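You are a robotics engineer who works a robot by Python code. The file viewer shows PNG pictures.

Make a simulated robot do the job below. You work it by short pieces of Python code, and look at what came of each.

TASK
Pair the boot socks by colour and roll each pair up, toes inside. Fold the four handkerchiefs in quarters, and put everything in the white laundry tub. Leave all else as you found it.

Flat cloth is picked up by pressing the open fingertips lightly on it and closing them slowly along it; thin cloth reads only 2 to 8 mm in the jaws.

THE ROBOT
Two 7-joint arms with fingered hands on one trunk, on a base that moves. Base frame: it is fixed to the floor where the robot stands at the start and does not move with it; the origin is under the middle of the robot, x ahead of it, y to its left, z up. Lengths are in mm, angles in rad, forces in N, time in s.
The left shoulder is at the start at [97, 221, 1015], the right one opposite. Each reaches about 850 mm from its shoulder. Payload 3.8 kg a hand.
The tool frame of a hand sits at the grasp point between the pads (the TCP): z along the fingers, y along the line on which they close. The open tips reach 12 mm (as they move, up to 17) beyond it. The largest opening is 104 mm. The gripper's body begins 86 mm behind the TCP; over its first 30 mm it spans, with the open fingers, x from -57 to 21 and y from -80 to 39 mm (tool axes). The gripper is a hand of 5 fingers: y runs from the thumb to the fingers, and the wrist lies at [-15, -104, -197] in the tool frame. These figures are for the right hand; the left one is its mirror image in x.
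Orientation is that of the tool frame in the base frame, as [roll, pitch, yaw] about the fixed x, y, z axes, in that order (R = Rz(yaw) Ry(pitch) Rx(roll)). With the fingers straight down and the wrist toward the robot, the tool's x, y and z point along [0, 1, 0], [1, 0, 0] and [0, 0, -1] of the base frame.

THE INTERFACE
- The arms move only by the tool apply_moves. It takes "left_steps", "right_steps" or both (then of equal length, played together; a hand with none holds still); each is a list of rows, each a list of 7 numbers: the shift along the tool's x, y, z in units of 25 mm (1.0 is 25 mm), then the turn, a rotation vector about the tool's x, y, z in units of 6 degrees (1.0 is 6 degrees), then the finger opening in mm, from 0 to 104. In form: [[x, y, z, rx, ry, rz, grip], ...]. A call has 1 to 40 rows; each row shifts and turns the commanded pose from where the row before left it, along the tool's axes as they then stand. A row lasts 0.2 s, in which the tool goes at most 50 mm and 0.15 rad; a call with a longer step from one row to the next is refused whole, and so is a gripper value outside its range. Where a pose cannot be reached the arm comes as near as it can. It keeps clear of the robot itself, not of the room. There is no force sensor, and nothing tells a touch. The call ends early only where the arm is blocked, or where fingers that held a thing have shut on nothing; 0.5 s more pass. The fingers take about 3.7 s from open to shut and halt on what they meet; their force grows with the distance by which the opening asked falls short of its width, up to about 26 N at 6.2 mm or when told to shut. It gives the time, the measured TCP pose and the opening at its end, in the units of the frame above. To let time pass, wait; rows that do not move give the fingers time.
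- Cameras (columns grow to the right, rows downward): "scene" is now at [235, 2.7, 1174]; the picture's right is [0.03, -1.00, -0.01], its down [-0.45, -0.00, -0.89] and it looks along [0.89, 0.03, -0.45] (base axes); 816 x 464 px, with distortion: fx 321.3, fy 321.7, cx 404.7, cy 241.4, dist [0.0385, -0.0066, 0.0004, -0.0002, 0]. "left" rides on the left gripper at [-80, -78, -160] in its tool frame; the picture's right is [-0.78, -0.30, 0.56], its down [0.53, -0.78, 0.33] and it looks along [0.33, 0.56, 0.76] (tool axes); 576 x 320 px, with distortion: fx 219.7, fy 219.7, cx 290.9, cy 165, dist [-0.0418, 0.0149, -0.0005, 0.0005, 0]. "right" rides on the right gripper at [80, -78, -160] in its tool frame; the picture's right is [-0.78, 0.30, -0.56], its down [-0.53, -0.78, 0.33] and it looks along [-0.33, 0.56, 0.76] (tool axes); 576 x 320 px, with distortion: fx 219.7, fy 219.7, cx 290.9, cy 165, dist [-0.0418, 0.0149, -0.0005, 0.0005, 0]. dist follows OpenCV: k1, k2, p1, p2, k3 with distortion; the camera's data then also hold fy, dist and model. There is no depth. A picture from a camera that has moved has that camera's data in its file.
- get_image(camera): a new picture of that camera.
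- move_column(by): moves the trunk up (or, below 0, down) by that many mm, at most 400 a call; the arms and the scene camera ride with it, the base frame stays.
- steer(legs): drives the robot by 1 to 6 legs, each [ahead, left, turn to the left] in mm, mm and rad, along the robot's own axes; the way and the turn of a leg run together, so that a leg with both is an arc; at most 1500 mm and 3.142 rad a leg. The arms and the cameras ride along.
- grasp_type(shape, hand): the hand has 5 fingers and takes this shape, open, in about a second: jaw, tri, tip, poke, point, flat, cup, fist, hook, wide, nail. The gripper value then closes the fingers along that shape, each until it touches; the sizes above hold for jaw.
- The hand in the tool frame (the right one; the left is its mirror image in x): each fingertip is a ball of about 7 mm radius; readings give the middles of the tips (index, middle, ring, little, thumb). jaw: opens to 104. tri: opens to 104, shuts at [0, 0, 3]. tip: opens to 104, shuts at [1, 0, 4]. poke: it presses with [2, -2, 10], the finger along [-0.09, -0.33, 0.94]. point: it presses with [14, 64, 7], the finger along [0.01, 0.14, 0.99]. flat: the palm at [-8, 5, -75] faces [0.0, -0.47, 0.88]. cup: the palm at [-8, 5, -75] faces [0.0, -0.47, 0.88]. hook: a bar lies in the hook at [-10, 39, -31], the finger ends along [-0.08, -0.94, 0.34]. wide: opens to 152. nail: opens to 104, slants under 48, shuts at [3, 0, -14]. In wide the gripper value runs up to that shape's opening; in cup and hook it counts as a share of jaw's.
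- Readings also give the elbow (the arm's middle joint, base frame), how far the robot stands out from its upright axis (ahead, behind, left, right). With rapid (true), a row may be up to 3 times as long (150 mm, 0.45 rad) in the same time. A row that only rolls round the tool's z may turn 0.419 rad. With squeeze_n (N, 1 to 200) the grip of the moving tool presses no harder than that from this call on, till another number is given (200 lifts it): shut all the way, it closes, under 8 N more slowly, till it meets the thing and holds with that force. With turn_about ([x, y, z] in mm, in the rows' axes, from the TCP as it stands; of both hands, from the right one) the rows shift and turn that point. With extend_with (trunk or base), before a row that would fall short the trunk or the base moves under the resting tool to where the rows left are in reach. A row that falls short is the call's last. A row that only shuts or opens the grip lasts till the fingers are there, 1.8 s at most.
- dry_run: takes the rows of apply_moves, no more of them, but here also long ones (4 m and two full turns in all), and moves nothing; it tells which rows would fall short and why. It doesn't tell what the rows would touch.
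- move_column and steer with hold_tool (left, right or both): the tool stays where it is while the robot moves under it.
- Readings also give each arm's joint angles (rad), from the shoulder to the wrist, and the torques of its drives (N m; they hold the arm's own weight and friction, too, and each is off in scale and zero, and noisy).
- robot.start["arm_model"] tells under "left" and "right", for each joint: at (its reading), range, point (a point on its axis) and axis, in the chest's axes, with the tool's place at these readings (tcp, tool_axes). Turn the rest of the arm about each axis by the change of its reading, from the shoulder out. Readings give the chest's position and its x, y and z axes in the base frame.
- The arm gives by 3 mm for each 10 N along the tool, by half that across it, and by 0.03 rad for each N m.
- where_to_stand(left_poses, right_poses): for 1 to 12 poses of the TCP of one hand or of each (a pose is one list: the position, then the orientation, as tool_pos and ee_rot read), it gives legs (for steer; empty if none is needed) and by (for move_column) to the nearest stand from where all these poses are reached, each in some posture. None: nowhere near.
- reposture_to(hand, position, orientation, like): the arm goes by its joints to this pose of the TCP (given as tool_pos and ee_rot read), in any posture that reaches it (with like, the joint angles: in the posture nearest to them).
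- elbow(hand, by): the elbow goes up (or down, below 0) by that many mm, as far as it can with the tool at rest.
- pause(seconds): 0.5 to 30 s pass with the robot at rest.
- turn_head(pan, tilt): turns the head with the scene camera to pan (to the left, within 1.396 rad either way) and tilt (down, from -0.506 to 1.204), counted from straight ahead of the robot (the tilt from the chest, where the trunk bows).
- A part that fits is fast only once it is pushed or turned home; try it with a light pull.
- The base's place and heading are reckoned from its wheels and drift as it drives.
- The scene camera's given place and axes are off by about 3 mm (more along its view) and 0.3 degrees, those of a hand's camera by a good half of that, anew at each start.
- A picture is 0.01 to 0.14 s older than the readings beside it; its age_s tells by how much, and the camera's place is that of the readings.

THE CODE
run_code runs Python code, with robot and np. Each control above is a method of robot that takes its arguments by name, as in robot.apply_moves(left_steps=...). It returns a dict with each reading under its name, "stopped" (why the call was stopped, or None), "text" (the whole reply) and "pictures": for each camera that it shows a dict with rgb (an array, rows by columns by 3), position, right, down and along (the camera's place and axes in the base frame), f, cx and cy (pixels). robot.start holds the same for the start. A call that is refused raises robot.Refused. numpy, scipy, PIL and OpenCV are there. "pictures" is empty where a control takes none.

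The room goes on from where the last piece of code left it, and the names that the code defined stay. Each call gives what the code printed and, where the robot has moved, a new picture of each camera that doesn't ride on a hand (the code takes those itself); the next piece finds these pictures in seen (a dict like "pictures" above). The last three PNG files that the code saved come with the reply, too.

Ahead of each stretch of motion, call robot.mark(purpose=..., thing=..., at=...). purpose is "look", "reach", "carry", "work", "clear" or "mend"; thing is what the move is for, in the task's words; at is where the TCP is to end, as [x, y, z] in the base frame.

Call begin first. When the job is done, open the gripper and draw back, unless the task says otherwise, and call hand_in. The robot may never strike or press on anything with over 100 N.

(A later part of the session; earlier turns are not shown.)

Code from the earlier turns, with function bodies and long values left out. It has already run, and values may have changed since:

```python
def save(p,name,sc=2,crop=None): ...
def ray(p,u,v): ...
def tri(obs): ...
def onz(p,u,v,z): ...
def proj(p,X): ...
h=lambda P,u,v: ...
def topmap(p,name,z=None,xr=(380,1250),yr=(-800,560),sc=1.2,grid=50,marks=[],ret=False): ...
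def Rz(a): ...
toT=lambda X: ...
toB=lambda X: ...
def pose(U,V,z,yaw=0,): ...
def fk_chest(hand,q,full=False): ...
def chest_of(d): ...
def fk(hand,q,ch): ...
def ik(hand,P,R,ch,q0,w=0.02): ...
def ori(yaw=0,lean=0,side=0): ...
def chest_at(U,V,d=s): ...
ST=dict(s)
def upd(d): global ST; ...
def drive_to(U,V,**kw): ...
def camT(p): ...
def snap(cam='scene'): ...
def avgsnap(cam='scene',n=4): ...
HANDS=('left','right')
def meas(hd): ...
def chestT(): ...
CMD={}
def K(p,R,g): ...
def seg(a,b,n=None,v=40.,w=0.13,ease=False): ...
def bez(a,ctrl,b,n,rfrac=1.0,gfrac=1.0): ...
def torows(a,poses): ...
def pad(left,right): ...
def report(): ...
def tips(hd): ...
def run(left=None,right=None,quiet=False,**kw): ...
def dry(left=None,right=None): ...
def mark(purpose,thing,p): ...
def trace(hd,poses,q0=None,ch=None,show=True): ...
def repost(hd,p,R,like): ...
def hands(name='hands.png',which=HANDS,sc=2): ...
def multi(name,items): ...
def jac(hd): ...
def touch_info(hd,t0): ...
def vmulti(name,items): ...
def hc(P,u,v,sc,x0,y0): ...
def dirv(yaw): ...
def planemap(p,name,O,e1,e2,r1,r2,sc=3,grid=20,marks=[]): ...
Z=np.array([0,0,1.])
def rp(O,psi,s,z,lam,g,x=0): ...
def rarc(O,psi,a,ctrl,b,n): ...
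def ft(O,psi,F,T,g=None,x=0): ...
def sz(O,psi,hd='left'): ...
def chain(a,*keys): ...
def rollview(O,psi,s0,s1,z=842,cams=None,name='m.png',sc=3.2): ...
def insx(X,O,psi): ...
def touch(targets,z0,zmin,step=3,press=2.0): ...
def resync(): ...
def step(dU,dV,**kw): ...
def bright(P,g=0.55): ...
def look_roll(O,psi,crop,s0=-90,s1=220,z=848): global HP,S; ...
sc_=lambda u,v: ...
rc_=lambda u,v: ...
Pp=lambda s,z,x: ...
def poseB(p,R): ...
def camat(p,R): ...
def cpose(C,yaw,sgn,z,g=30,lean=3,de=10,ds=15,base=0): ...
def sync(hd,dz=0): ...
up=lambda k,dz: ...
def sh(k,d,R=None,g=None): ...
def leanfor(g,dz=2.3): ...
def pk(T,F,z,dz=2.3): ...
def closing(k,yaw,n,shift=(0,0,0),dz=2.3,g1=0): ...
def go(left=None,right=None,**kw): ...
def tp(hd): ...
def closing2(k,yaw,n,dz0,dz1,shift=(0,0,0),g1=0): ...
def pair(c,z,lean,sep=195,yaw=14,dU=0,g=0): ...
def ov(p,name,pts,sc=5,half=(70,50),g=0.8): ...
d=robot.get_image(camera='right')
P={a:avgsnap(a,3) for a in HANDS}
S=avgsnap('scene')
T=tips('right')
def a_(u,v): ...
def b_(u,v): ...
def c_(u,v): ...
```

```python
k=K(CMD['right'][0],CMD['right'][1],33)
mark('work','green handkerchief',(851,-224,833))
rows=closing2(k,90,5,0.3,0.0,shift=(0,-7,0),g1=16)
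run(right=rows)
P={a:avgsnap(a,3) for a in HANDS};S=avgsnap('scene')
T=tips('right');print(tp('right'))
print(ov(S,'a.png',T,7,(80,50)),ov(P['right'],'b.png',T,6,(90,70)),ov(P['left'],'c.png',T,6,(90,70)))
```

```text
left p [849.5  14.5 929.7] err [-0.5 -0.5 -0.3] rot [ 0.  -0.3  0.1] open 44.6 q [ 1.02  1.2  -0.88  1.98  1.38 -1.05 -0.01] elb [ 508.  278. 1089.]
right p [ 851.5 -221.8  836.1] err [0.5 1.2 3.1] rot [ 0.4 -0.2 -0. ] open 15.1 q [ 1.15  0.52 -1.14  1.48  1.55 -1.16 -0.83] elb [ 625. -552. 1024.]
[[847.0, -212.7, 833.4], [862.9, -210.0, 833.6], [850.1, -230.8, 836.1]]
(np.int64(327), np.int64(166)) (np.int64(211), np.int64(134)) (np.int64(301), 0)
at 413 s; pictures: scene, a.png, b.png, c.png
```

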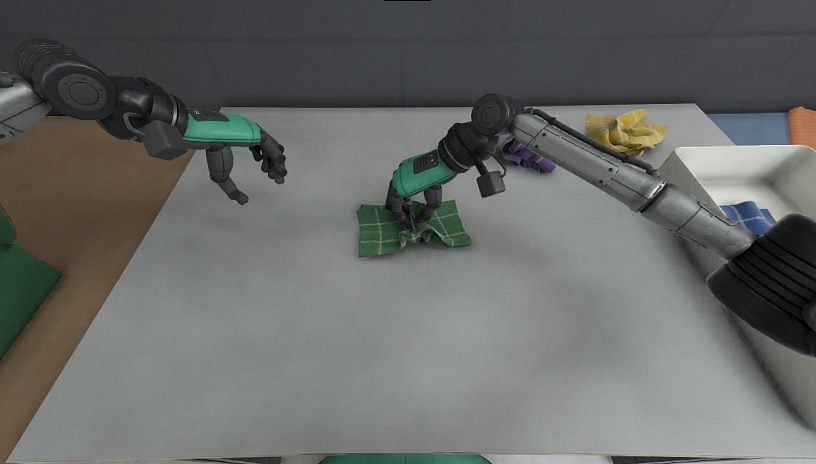

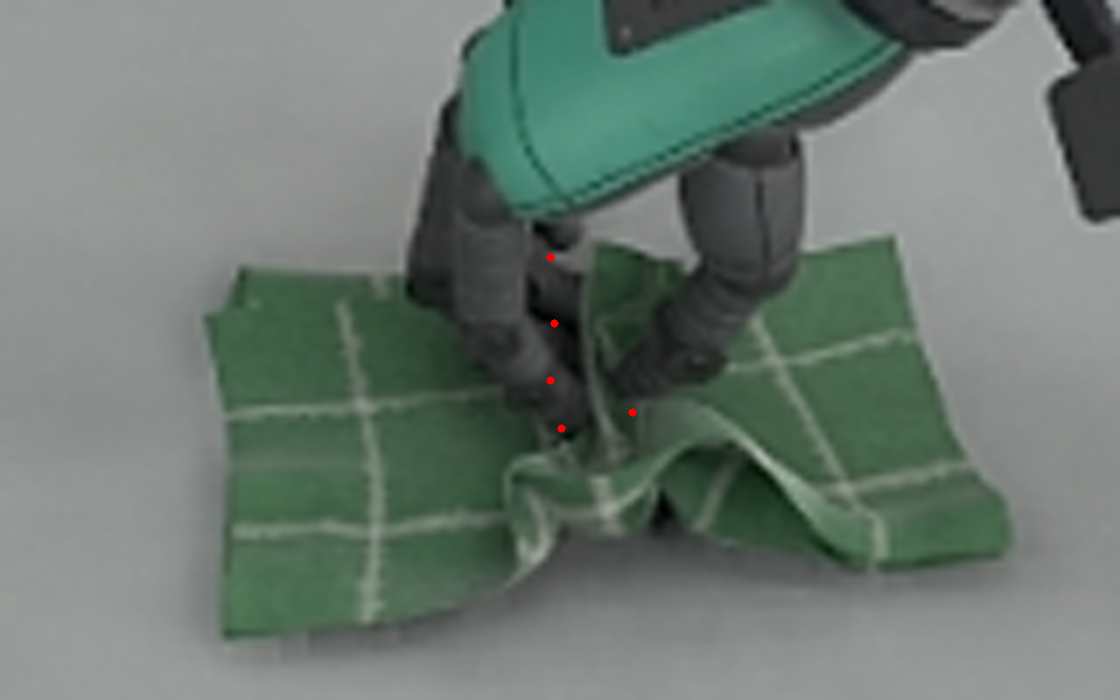

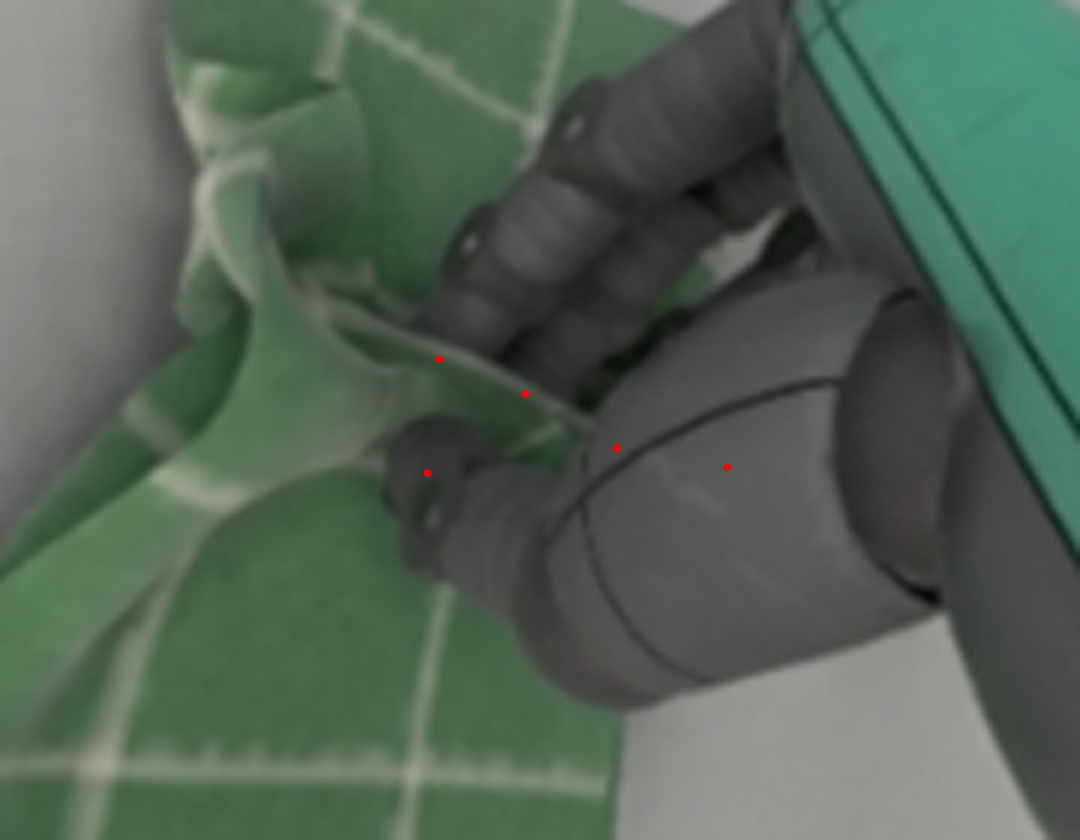

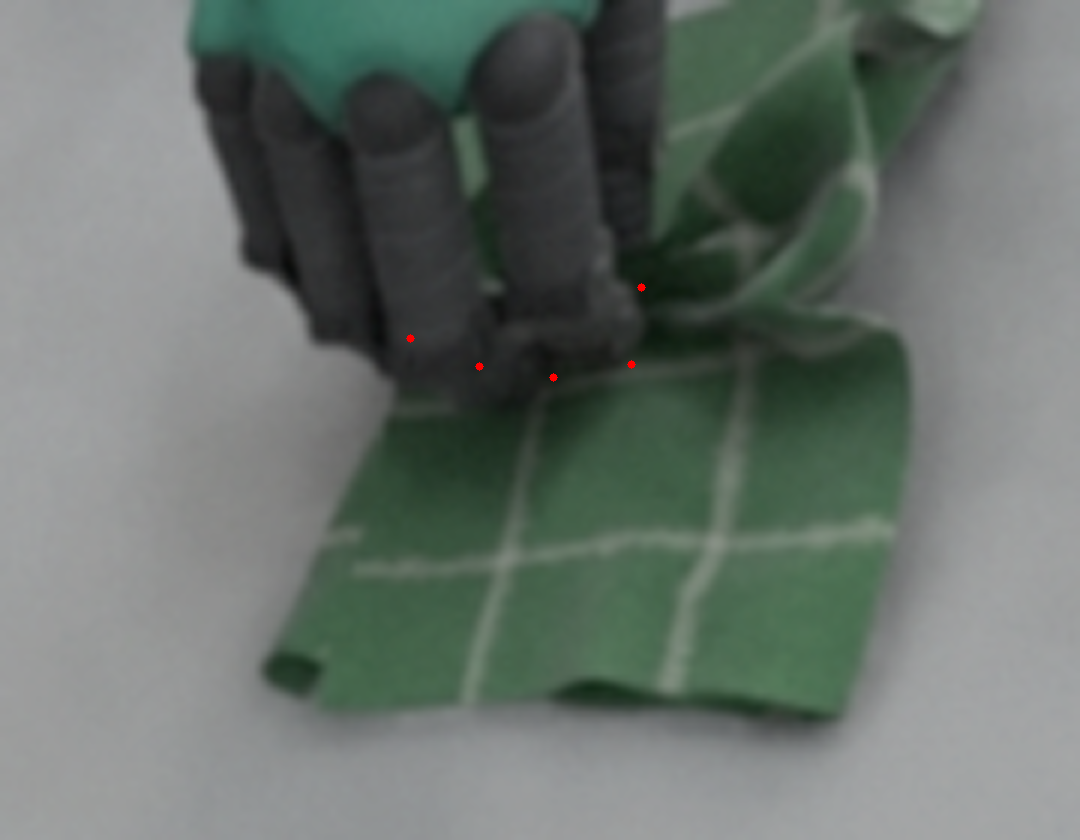

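```python
k=CMD['right']
rows=closing2(k,90,4,0.0,0.2,shift=(0,0,0),g1=0)
rows+=[rows[-1]]*2
a=rows[-1]
mark('work','green handkerchief',(851,-223,1000))
rows+=chain(a,(K((851,-223,850),ori(90,0),0),2),(K((851,-223,1000),ori(90,0),0),6))
go(right=rows)
P={a:avgsnap(a,3) for a in HANDS};S=avgsnap('scene')
T=tips('right')-Z*40
print(ov(S,'a.png',T,6,(80,70)),ov(P['right'],'b.png',T,4,(140,110)),ov(P['left'],'c.png',T,4,(140,110)))
```

```text
left p [849.9  14.4 929.5] err [-0.1 -0.6 -0.5] rot [ 0.  -0.3  0.1] open 44.6 q [ 1.02  1.2  -0.88  1.98  1.38 -1.05 -0.01] elb [ 508.  278. 1089.]
right p [ 850.8 -223.6 1000.2] err [-0.2 -0.6  0.2] rot [-0.  -0.2 -0.1] open 4.3 q [ 1.41  0.53 -1.05  1.56  1.68 -1.4  -0.63] elb [ 651. -554. 1092.]
(np.int64(332), np.int64(93)) (np.int64(137), np.int64(105)) (np.int64(226), 0)
at 417 s; pictures: scene, a.png, b.png, c.png
```

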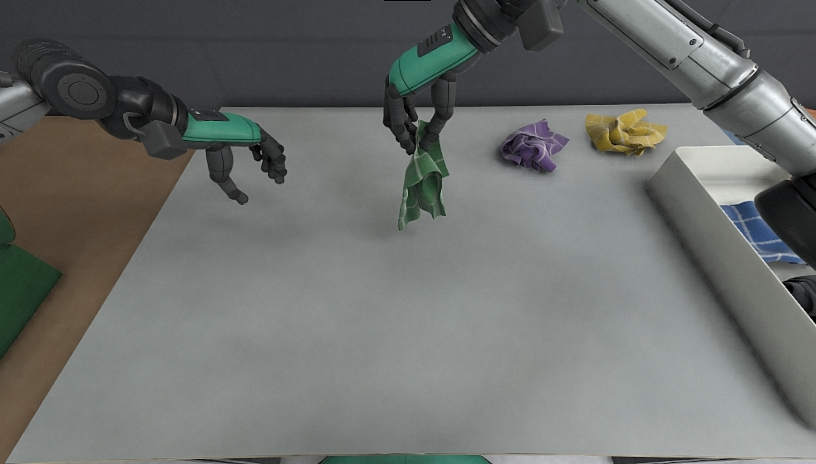

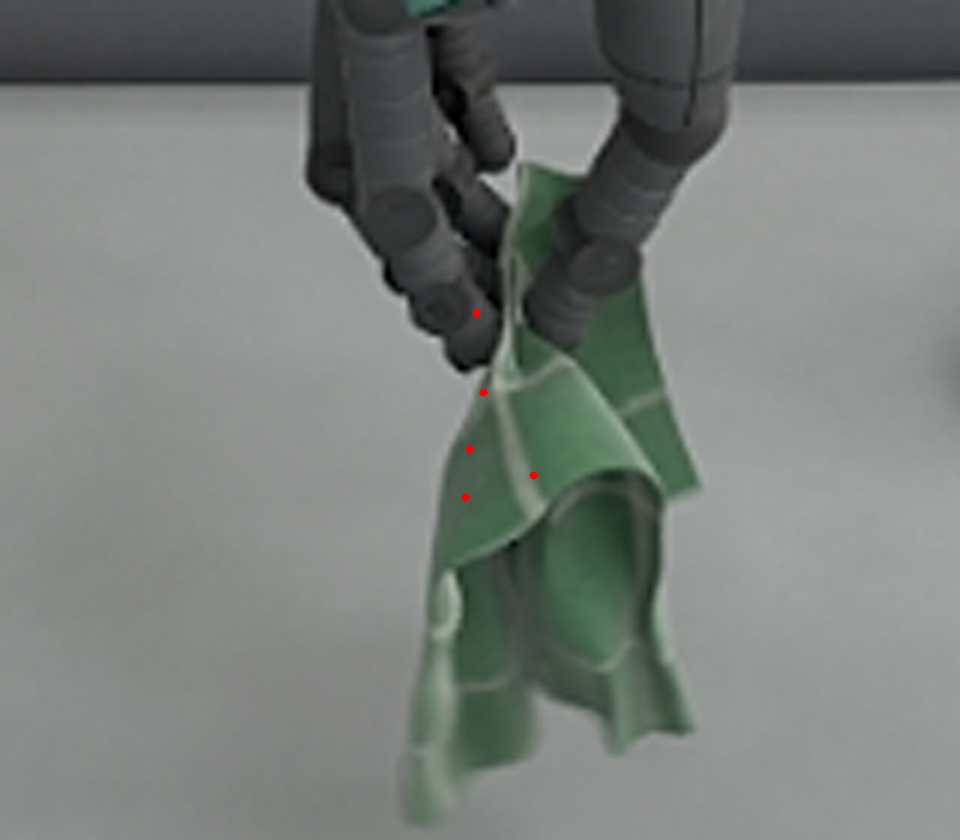

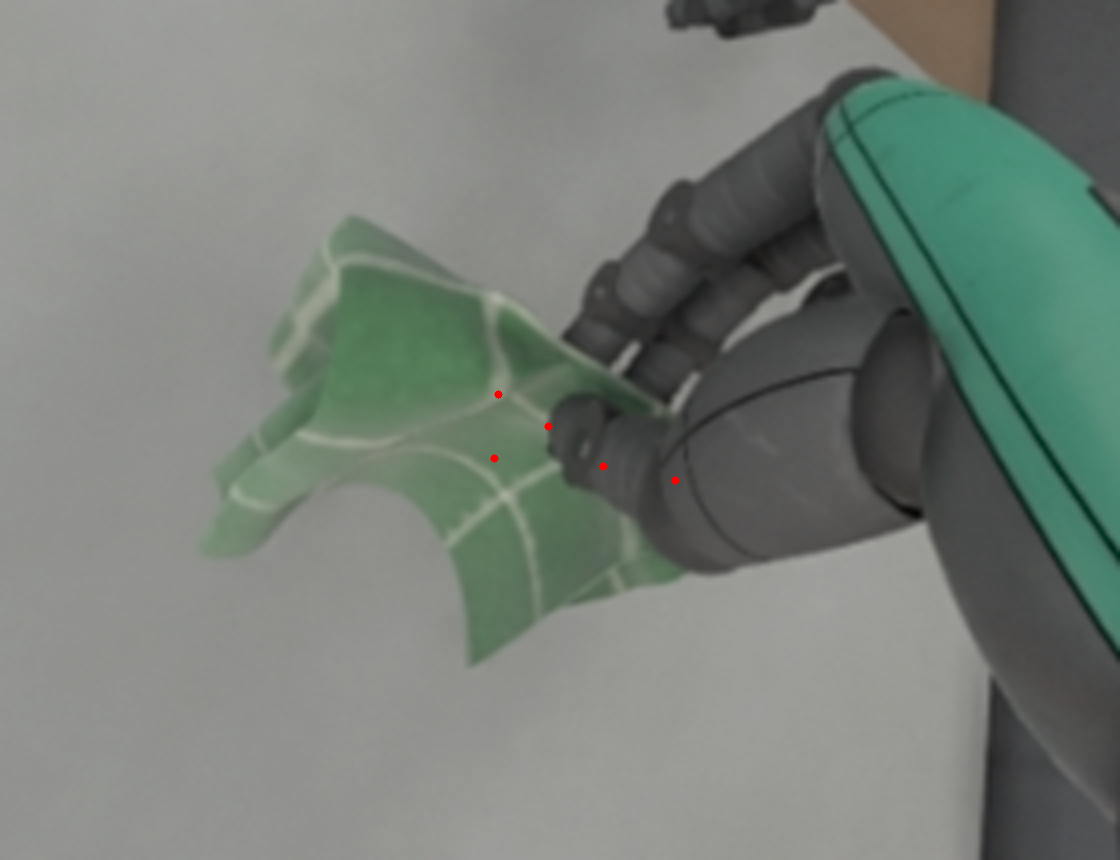

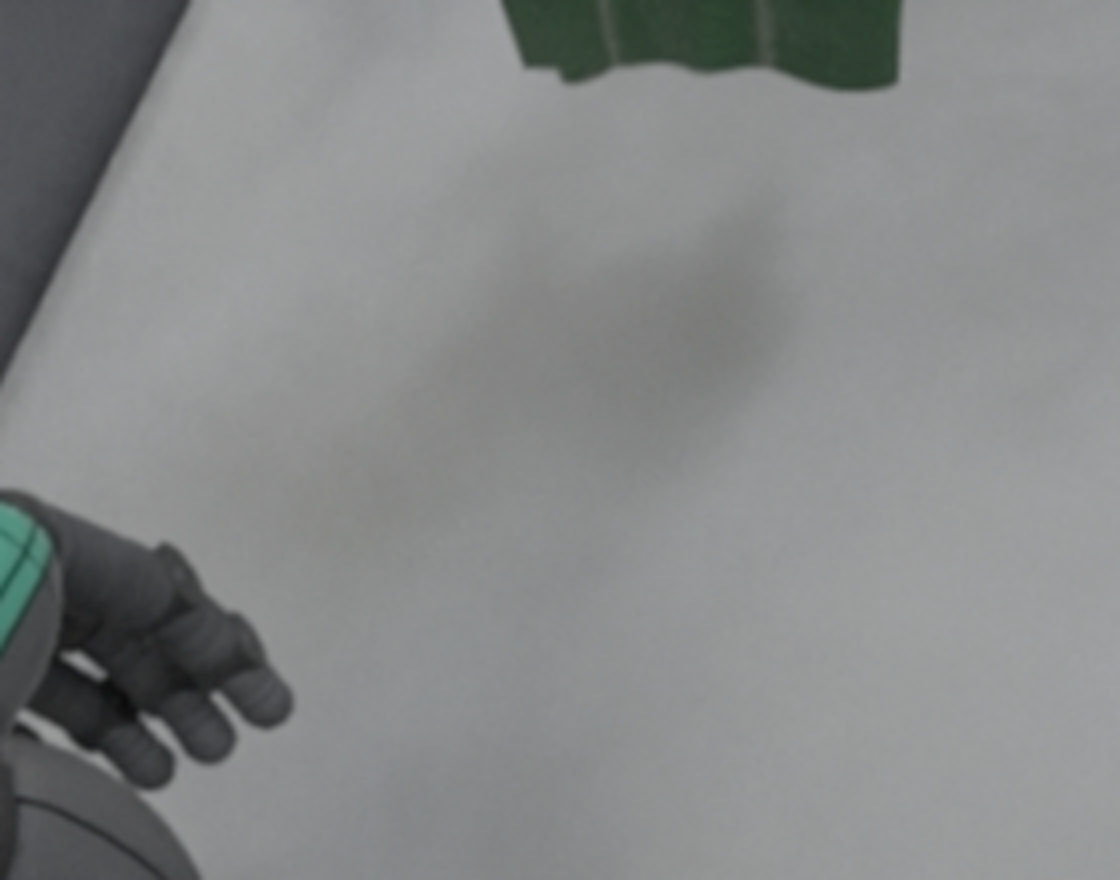

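```python
a=CMD['right']
b=K((900,-787,1005),ori(0,30),0)
mark('carry','green handkerchief',b[0])
rows=bez(a,[(850,-480,1085),(905,-780,1100)],b,20)
go(right=rows)
P=hands('hands.png',['right']);S=avgsnap('scene');save(S,'a.png',4,(600,80,816,330))
```

```text
left p [850.   14.9 929.2] err [ 0.  -0.1 -0.8] rot [ 0.  -0.3  0.1] open 44.6 q [ 1.02  1.2  -0.88  1.98  1.38 -1.05 -0.01] elb [ 508.  278. 1089.]
right p [ 901.1 -788.1 1004.8] err [ 1.1 -1.1 -0.2] rot [-0.3 -0.2  0.1] open 4.3 q [ 0.93  1.69 -0.97  1.51  2.24 -0.28 -0.62] elb [ 396. -720. 1173.]
at 422 s; pictures: scene, hands.png, a.png
```

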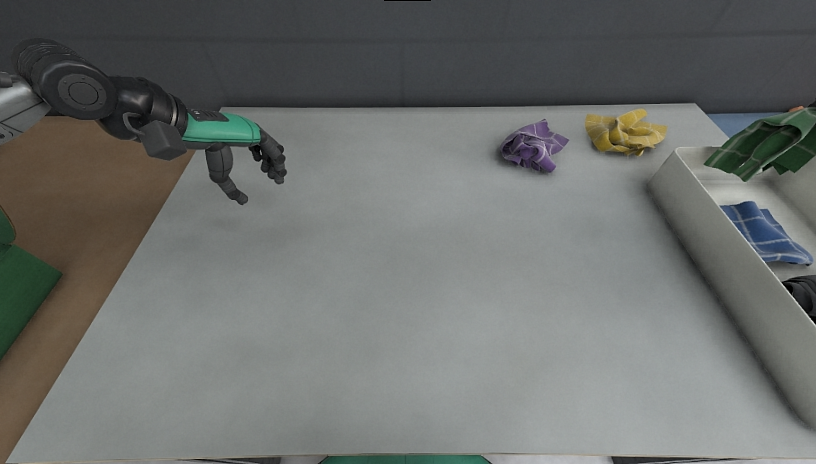

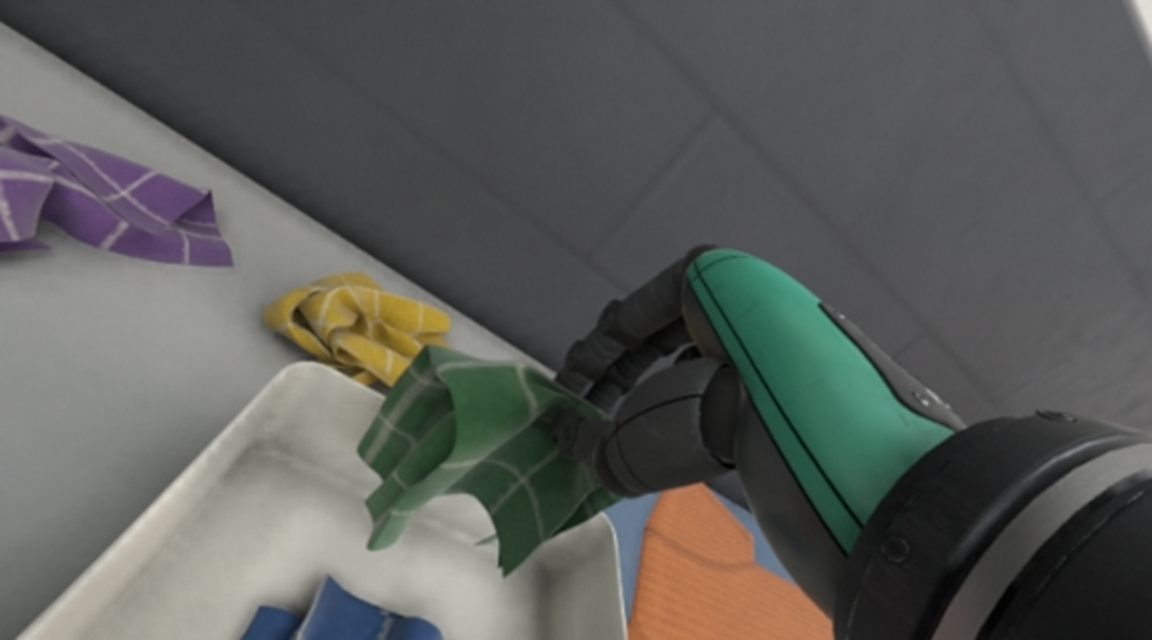

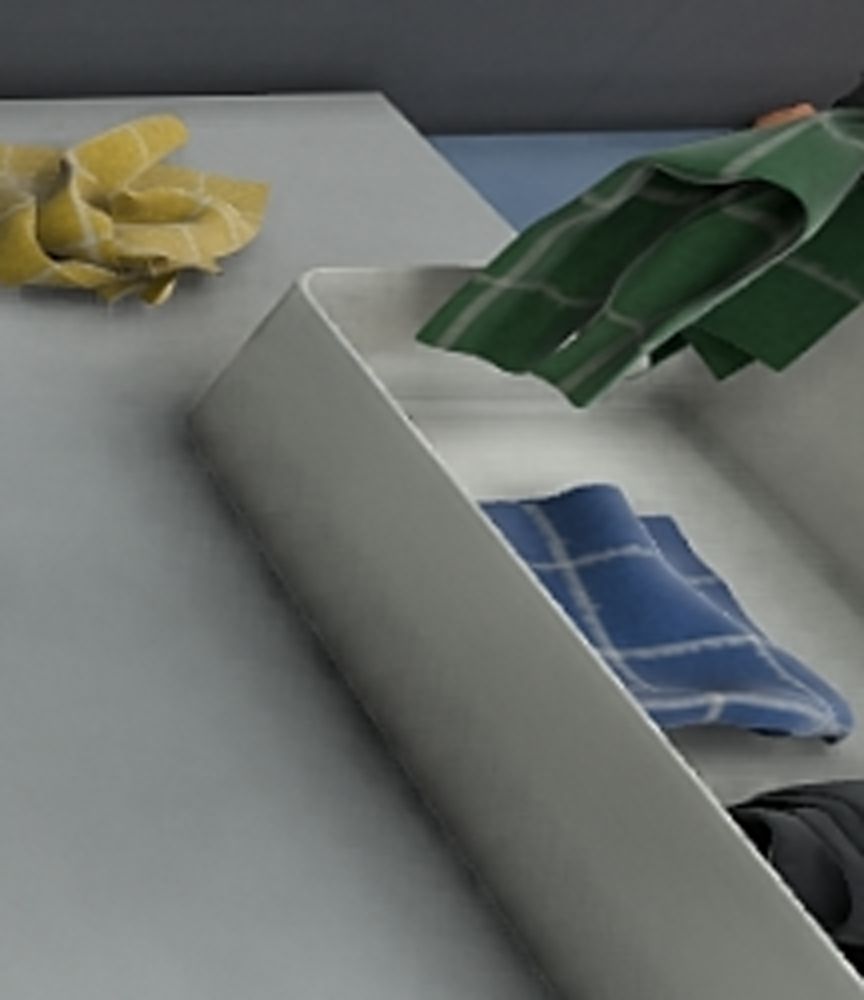

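```python
def a_(u,v):return (S,600+u/4-.5,80+v/4-.5)
def b_(u,v):return (P['right'],u/2-.5,v/2-.5)
for n,o in dict(c1=[a_(420,340),b_(358,450)],c2=[a_(582,405),b_(372,548)],c3=[a_(780,370),b_(505,575)],c4=[a_(722,380),b_(480,543)],blue1=[a_(615,487),b_(440,630)],blue2=[a_(675,518),b_(440,630)],top=[a_(650,160),b_(425,347)]).items():
    X,r=tri(o);print(n,X.round(1),r)
for z in (835,850): print([onz(*a_(u,v),z).round() for u,v in [(615,487),(675,518),(845,735),(655,725)]])
```

```text
c1 [ 925.  -728.2  899.8] [1.8, 1.8]
c2 [ 871.2 -752.2  912.2] [1.3, 1.3]
c3 [ 870.8 -809.4  930.5] [0.6, 0.6]
c4 [ 879.  -797.   924.5] [4.4, 4.4]
blue1 [ 876.7 -814.6  858.4] [1.9, 1.9]
blue2 [ 860.7 -812.4  869.1] [8.4, 8.4]
top [ 903.2 -722.6  997.6] [3.1, 3.1]
[array([ 901., -848.,  835.]), array([ 882., -862.,  835.]), array([ 766., -850.,  835.]), array([ 771., -781.,  835.])]
[array([ 887., -827.,  850.]), array([ 868., -840.,  850.]), array([ 757., -828.,  850.]), array([ 762., -762.,  850.])]
at 422 s; pictures: none, as the robot has not moved
```

```python
a=CMD['right'];V=-788
mark('carry','green handkerchief',(778,V,865))
rows=chain(a,(K((920,V,975),ori(0,30),0),2),(K((920,V,943),ori(0,30),0),2),(K((873,V,913),ori(0,28),0),3),(K((822,V,884),ori(0,24),0),3),(K((778,V,865),ori(0,18),0),3))
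go(right=rows)
P=hands('hands.png',['right']);S=avgsnap('scene');save(S,'a.png',4,(600,80,816,330))
```

```text
left p [850.   14.8 929.3] err [ 0.  -0.2 -0.7] rot [ 0.  -0.3  0.1] open 44.6 q [ 1.03  1.2  -0.88  1.98  1.38 -1.05 -0.01] elb [ 508.  278. 1089.]
right p [ 779.7 -788.9  864.9] err [ 1.7 -0.9 -0.1] rot [-0.2  0.1  0.3] open 4.3 q [ 1.34  1.86 -1.69  1.68  2.5  -0.22 -0.99] elb [ 340. -716. 1170.]
at 425 s; pictures: scene, hands.png, a.png
```

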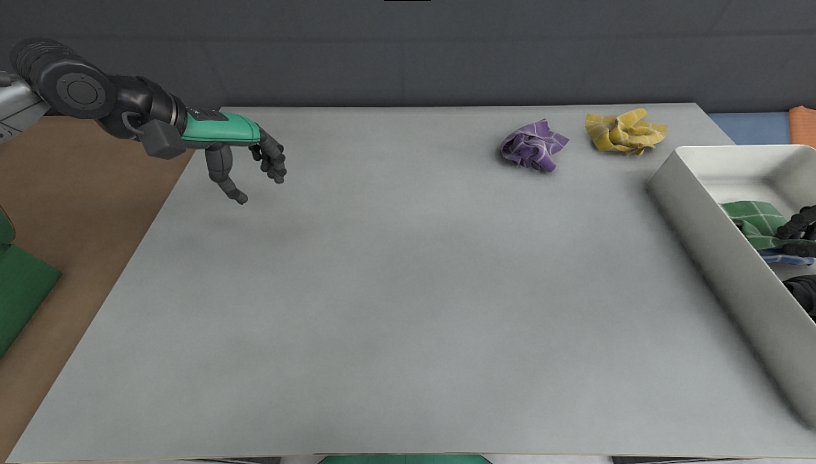

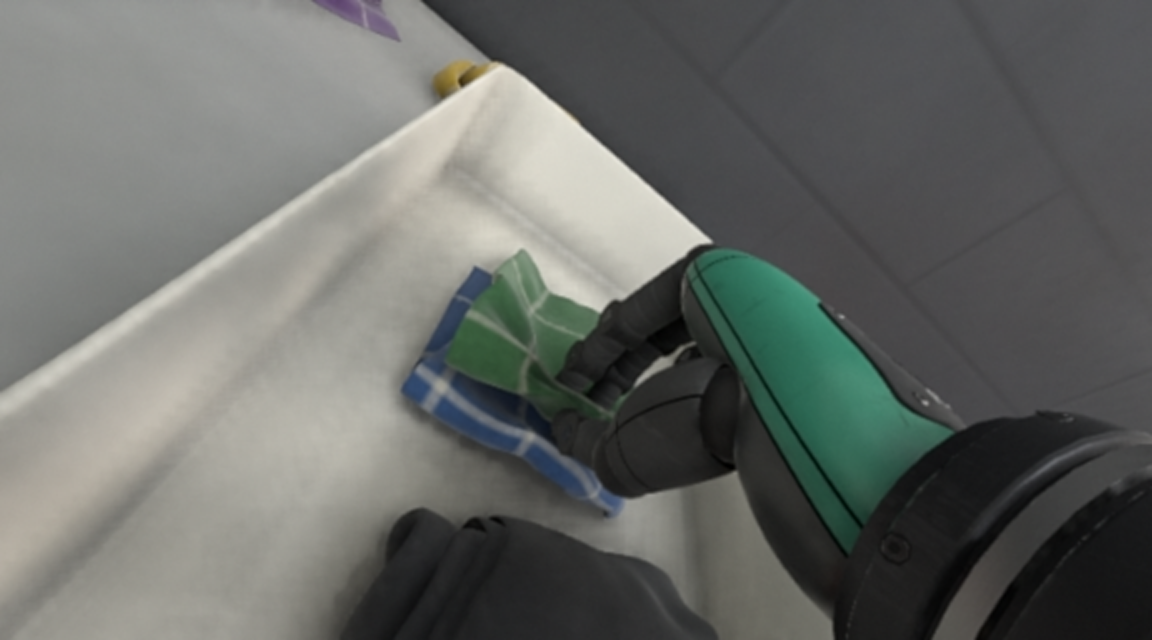

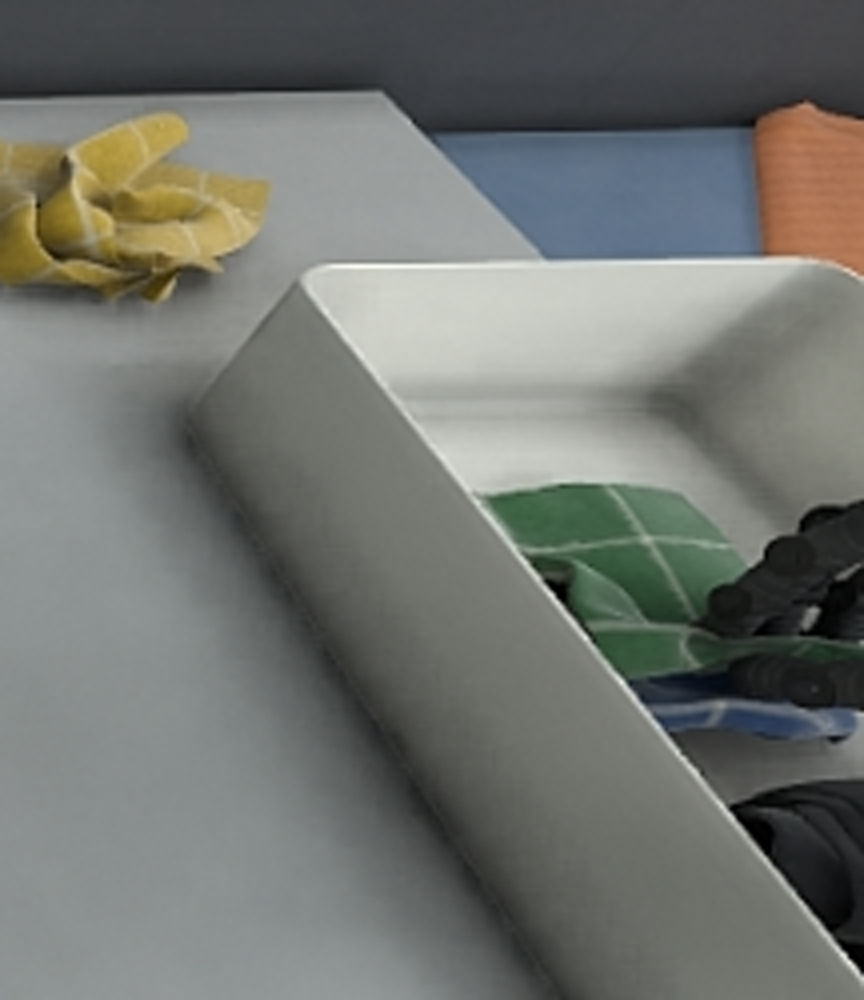

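```python
a=CMD['right'];V=-788
mark('clear','green handkerchief',(800,-770,1010))
rows=chain(a,(K((770,V,862),ori(0,2),26),5),(K((761,V,866),ori(0,-10),26),2),(K((761,V,905),ori(0,-6),28),2),(K((790,-775,1000),ori(0,8),34),3))
go(right=rows)
P=hands('hands.png',['right'],2);S=avgsnap('scene');save(S,'a.png',4,(600,80,816,330))
```

```text
left p [850.2  14.6 929.1] err [ 0.2 -0.4 -0.9] rot [ 0.  -0.3  0.1] open 44.6 q [ 1.03  1.2  -0.88  1.98  1.38 -1.05 -0.01] elb [ 508.  278. 1089.]
right p [ 791.9 -775.8 1000.4] err [ 1.9 -0.8  0.4] rot [-0.2 -0.1  0.1] open 35.3 q [ 0.99  1.92 -0.99  1.71  1.97 -0.67 -0.26] elb [ 343. -710. 1217.]
at 428 s; pictures: scene, hands.png, a.png
```

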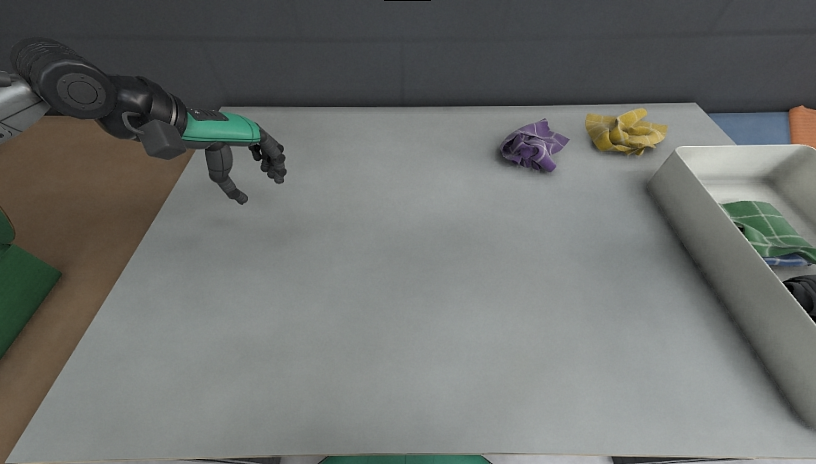

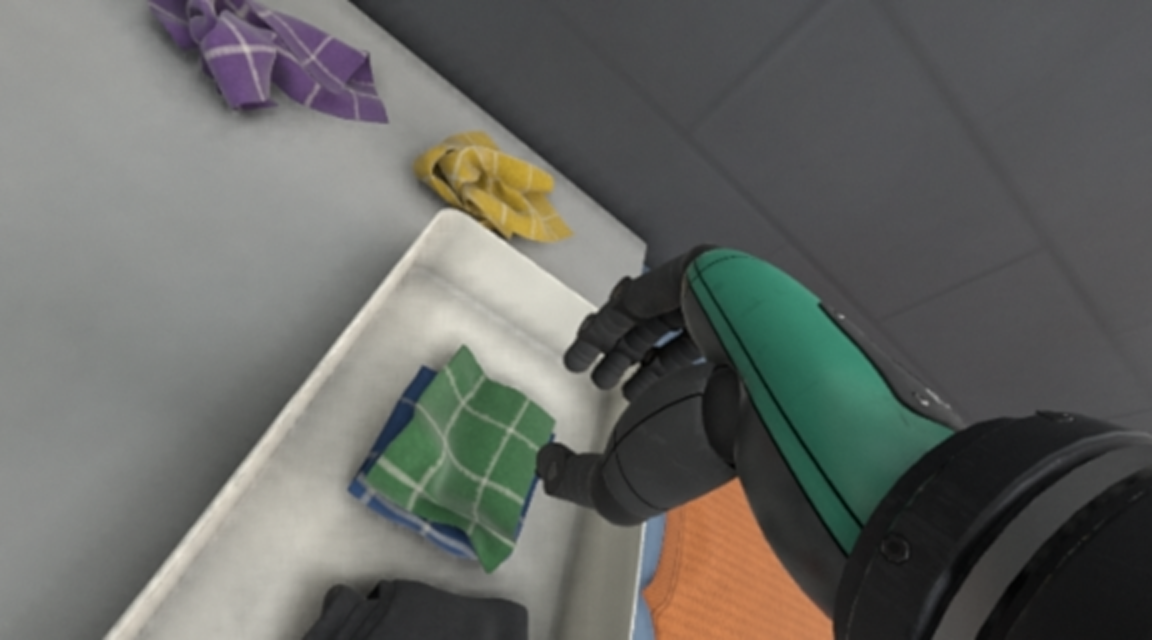

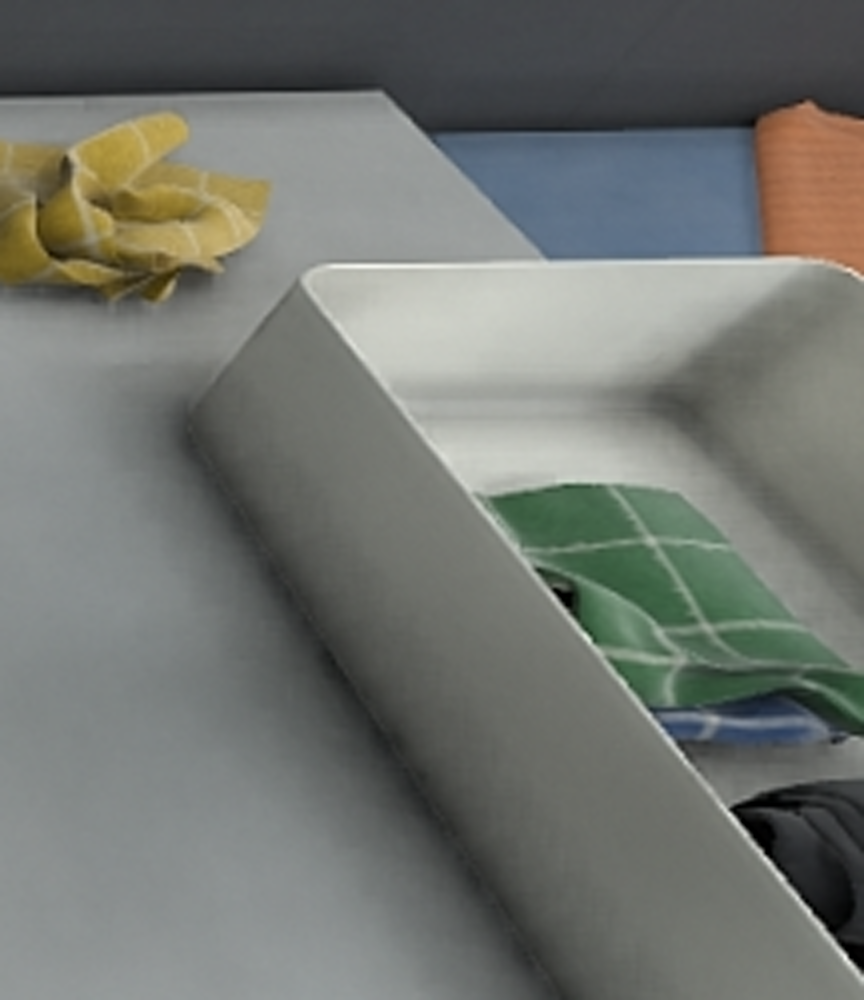

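```python
PR=P['right'];SR=S
save(PR,'a.png',7,(160,160,300,300))
save(PR,'b.png',5,(60,0,300,130))
save(S,'c.png',6,(490,100,680,185))
def a_(u,v):return (S,600+u/4-.5,80+v/4-.5)
def b_(u,v):return (P['right'],u/2-.5,v/2-.5)
for n,o in dict(x1=[a_(652,540),b_(512,430)],x2=[a_(708,630),b_(486,482)],x3=[a_(678,662),b_(420,488)],c=[a_(682,494),b_(554,422)]).items():
    X,r=tri(o);print(n,X.round(1),r)
```

```text
x1 [ 846.4 -807.9  858.8] [0.6, 0.6]
x2 [ 803.3 -805.   854.3] [0.1, 0.1]
x3 [ 775.7 -760.7  870.8] [0.0, 0.0]
c [ 874.2 -841.6  855.5] [1.5, 1.5]
at 428 s; pictures: a.png, b.png, c.png
```

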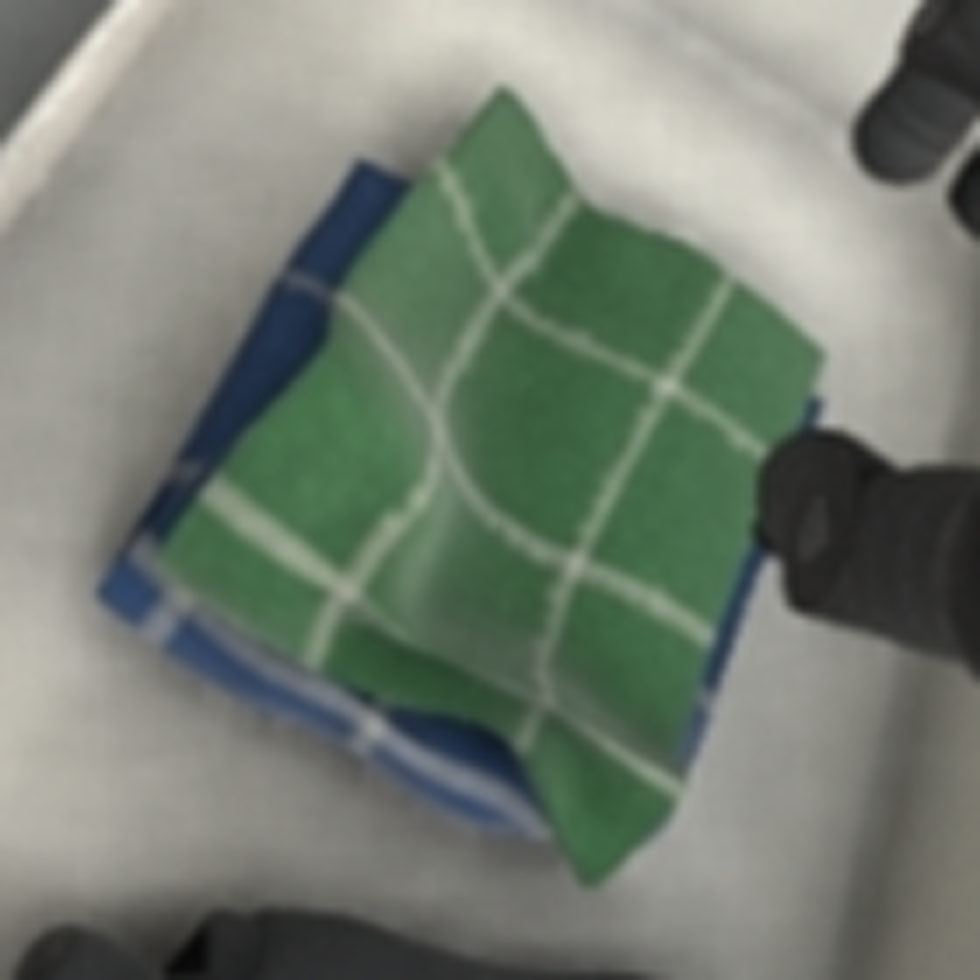

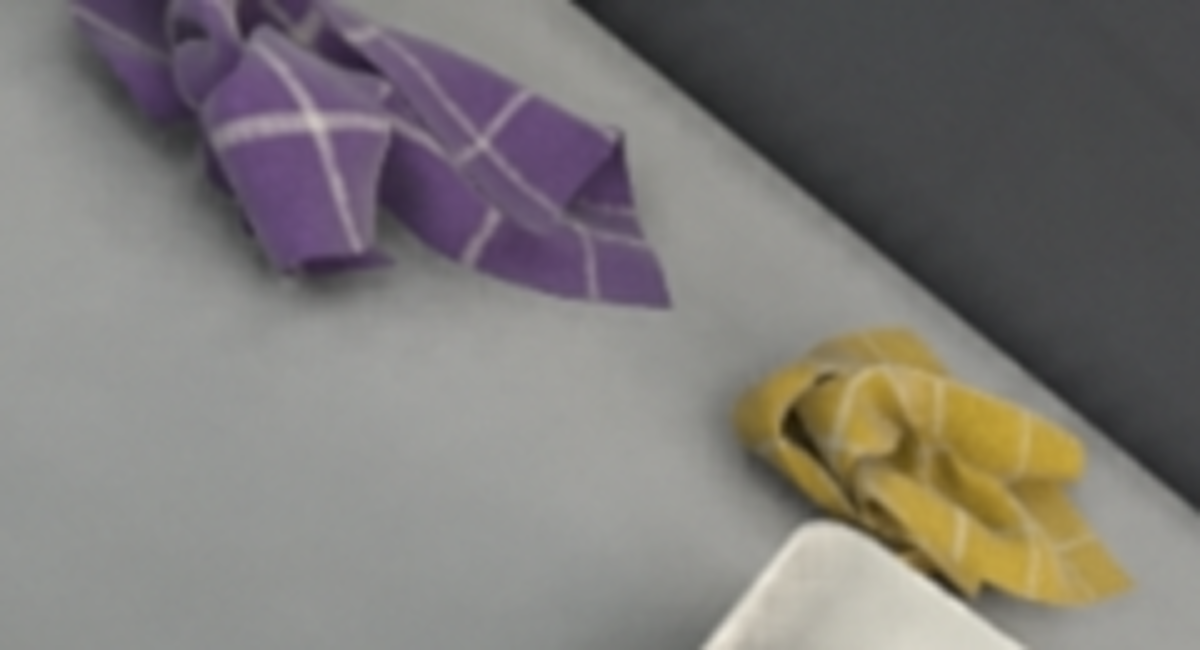

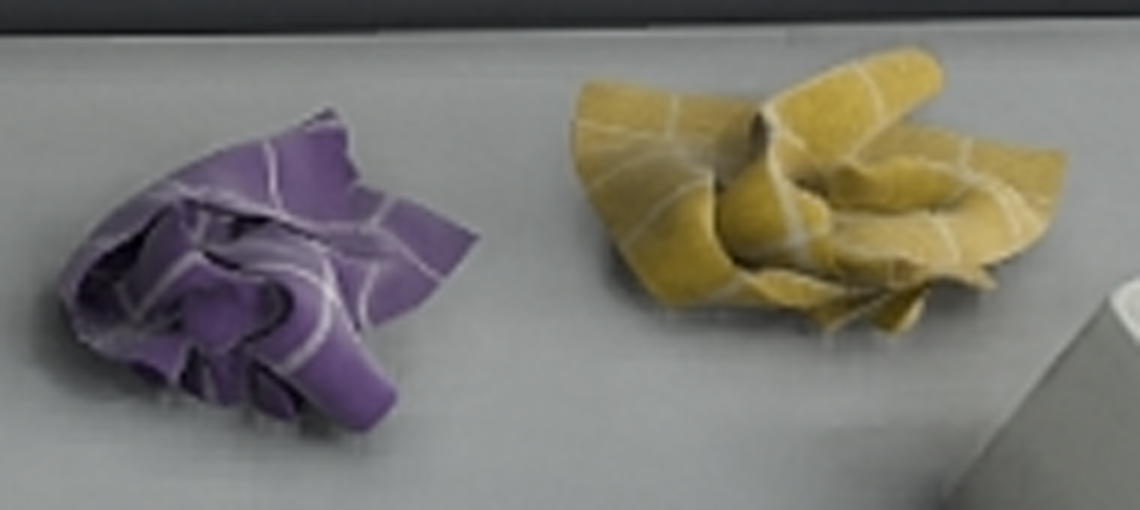

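```python
def c_(u,v):return (SR,490+u/6-.5,100+v/6-.5)
def b_(u,v):return (PR,60+u/5-.5,v/5-.5)
for n,o in dict(corner=[c_(480,236),b_(672,307)],e1_37=[c_(442,278),b_(595,300)],e1_82=[c_(365,328),b_(465,263)],e2_37=[c_(388,197),b_(645,243)],x=[c_(378,232),b_(587,232)],c2=[c_(330,110),b_(622,132)],x2=[c_(278,205),b_(480,145)],x3=[c_(330,295),b_(318,122)],ycor=[c_(1065,153),b_(1135,585)],ycorL=[c_(585,83),b_(905,328)],ytop=[c_(935,60),b_(1085,455)]).items():
    X,r=tri(o);print(n,X.round(1),r,onz(*o[0],828).round(),onz(*o[1],828).round())
topmap(SR,'a.png',830,(950,1250),(-850,-350),2.2,50)
topmap(PR,'b.png',830,(950,1250),(-850,-350),2.2,50)
```

```text
corner [1093.  -578.2  830.1] [4.0, 4.0] [1103. -582.  828.] [1089. -579.  828.]
e1_37 [1070.5 -558.5  828.5] [4.2, 4.2] [1078. -561.  828.] [1065. -560.  828.]
e1_82 [1043.6 -523.6  828.5] [3.7, 3.7] [1050. -526.  828.] [1039. -525.  828.]
e2_37 [1118.7 -552.1  828.6] [4.5, 4.5] [1127. -555.  828.] [1112. -554.  828.]
x [1093.  -539.6  833.5] [3.1, 3.1] [1106. -545.  828.] [1095. -538.  828.]
c2 [1134.7 -525.   854.4] [5.1, 5.1] [1185. -548.  828.] [1164. -512.  828.]
x2 [1088.7 -498.2  844.1] [6.9, 6.9] [1123. -512.  828.] [1098. -492.  828.]
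x3 [1012.9 -489.4  867.7] [2.8, 2.8] [1069. -518.  828.] [1053. -462.  828.]
ycor [1131.8 -804.8  834.4] [4.0, 4.0] [1148. -818.  828.] [1134. -806.  828.]
ycorL [1190.2 -648.9  829.1] [4.9, 4.9] [1201. -654.  828.] [1183. -650.  828.]
ytop [1151.1 -748.9  861.4] [4.0, 4.0] [1213. -797.  828.] [1196. -754.  828.]
at 428 s; pictures: a.png, b.png
```

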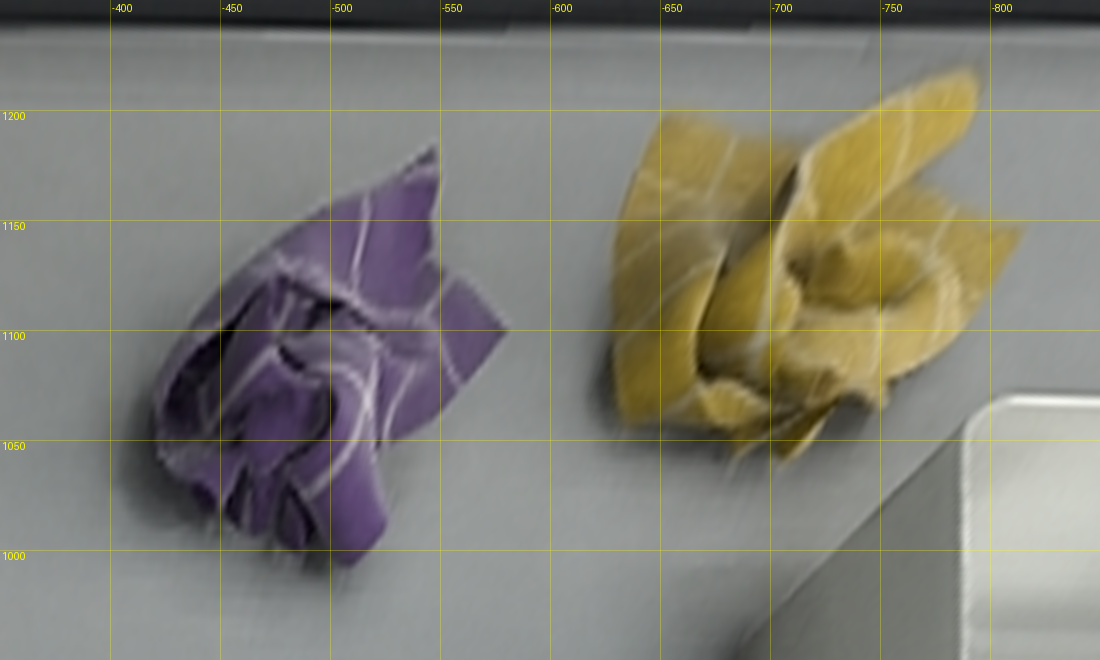

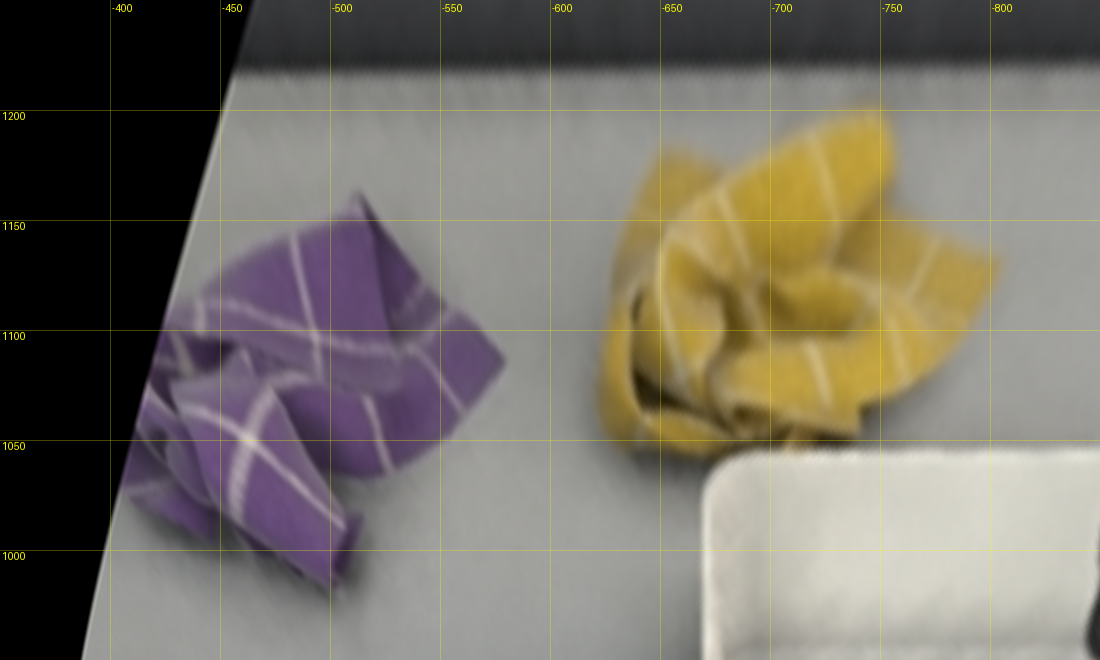

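```python
a=CMD['right']
b=K((965,-535,915),ori(5,6),40)
mark('reach','purple handkerchief',b[0])
rows=bez(a,[(850,-640,1010)],b,9)
go(right=rows)
P=hands('hands.png',HANDS,2);S=avgsnap('scene');PR2=P['right']
save(PR2,'a.png',5,(130,40,350,220))
```

```text
left p [849.7  14.6 929.4] err [-0.3 -0.4 -0.6] rot [ 0.  -0.3  0.1] open 44.6 q [ 1.02  1.2  -0.88  1.98  1.38 -1.05 -0.01] elb [ 508.  278. 1089.]
right p [ 965.6 -535.1  915.2] err [ 0.6 -0.1  0.2] rot [ 0.1 -0.2  0. ] open 40.7 q [ 0.99  1.02 -0.78  1.61  0.96 -1.02  0.38] elb [ 533. -666. 1059.]
at 430 s; pictures: scene, hands.png, a.png
```

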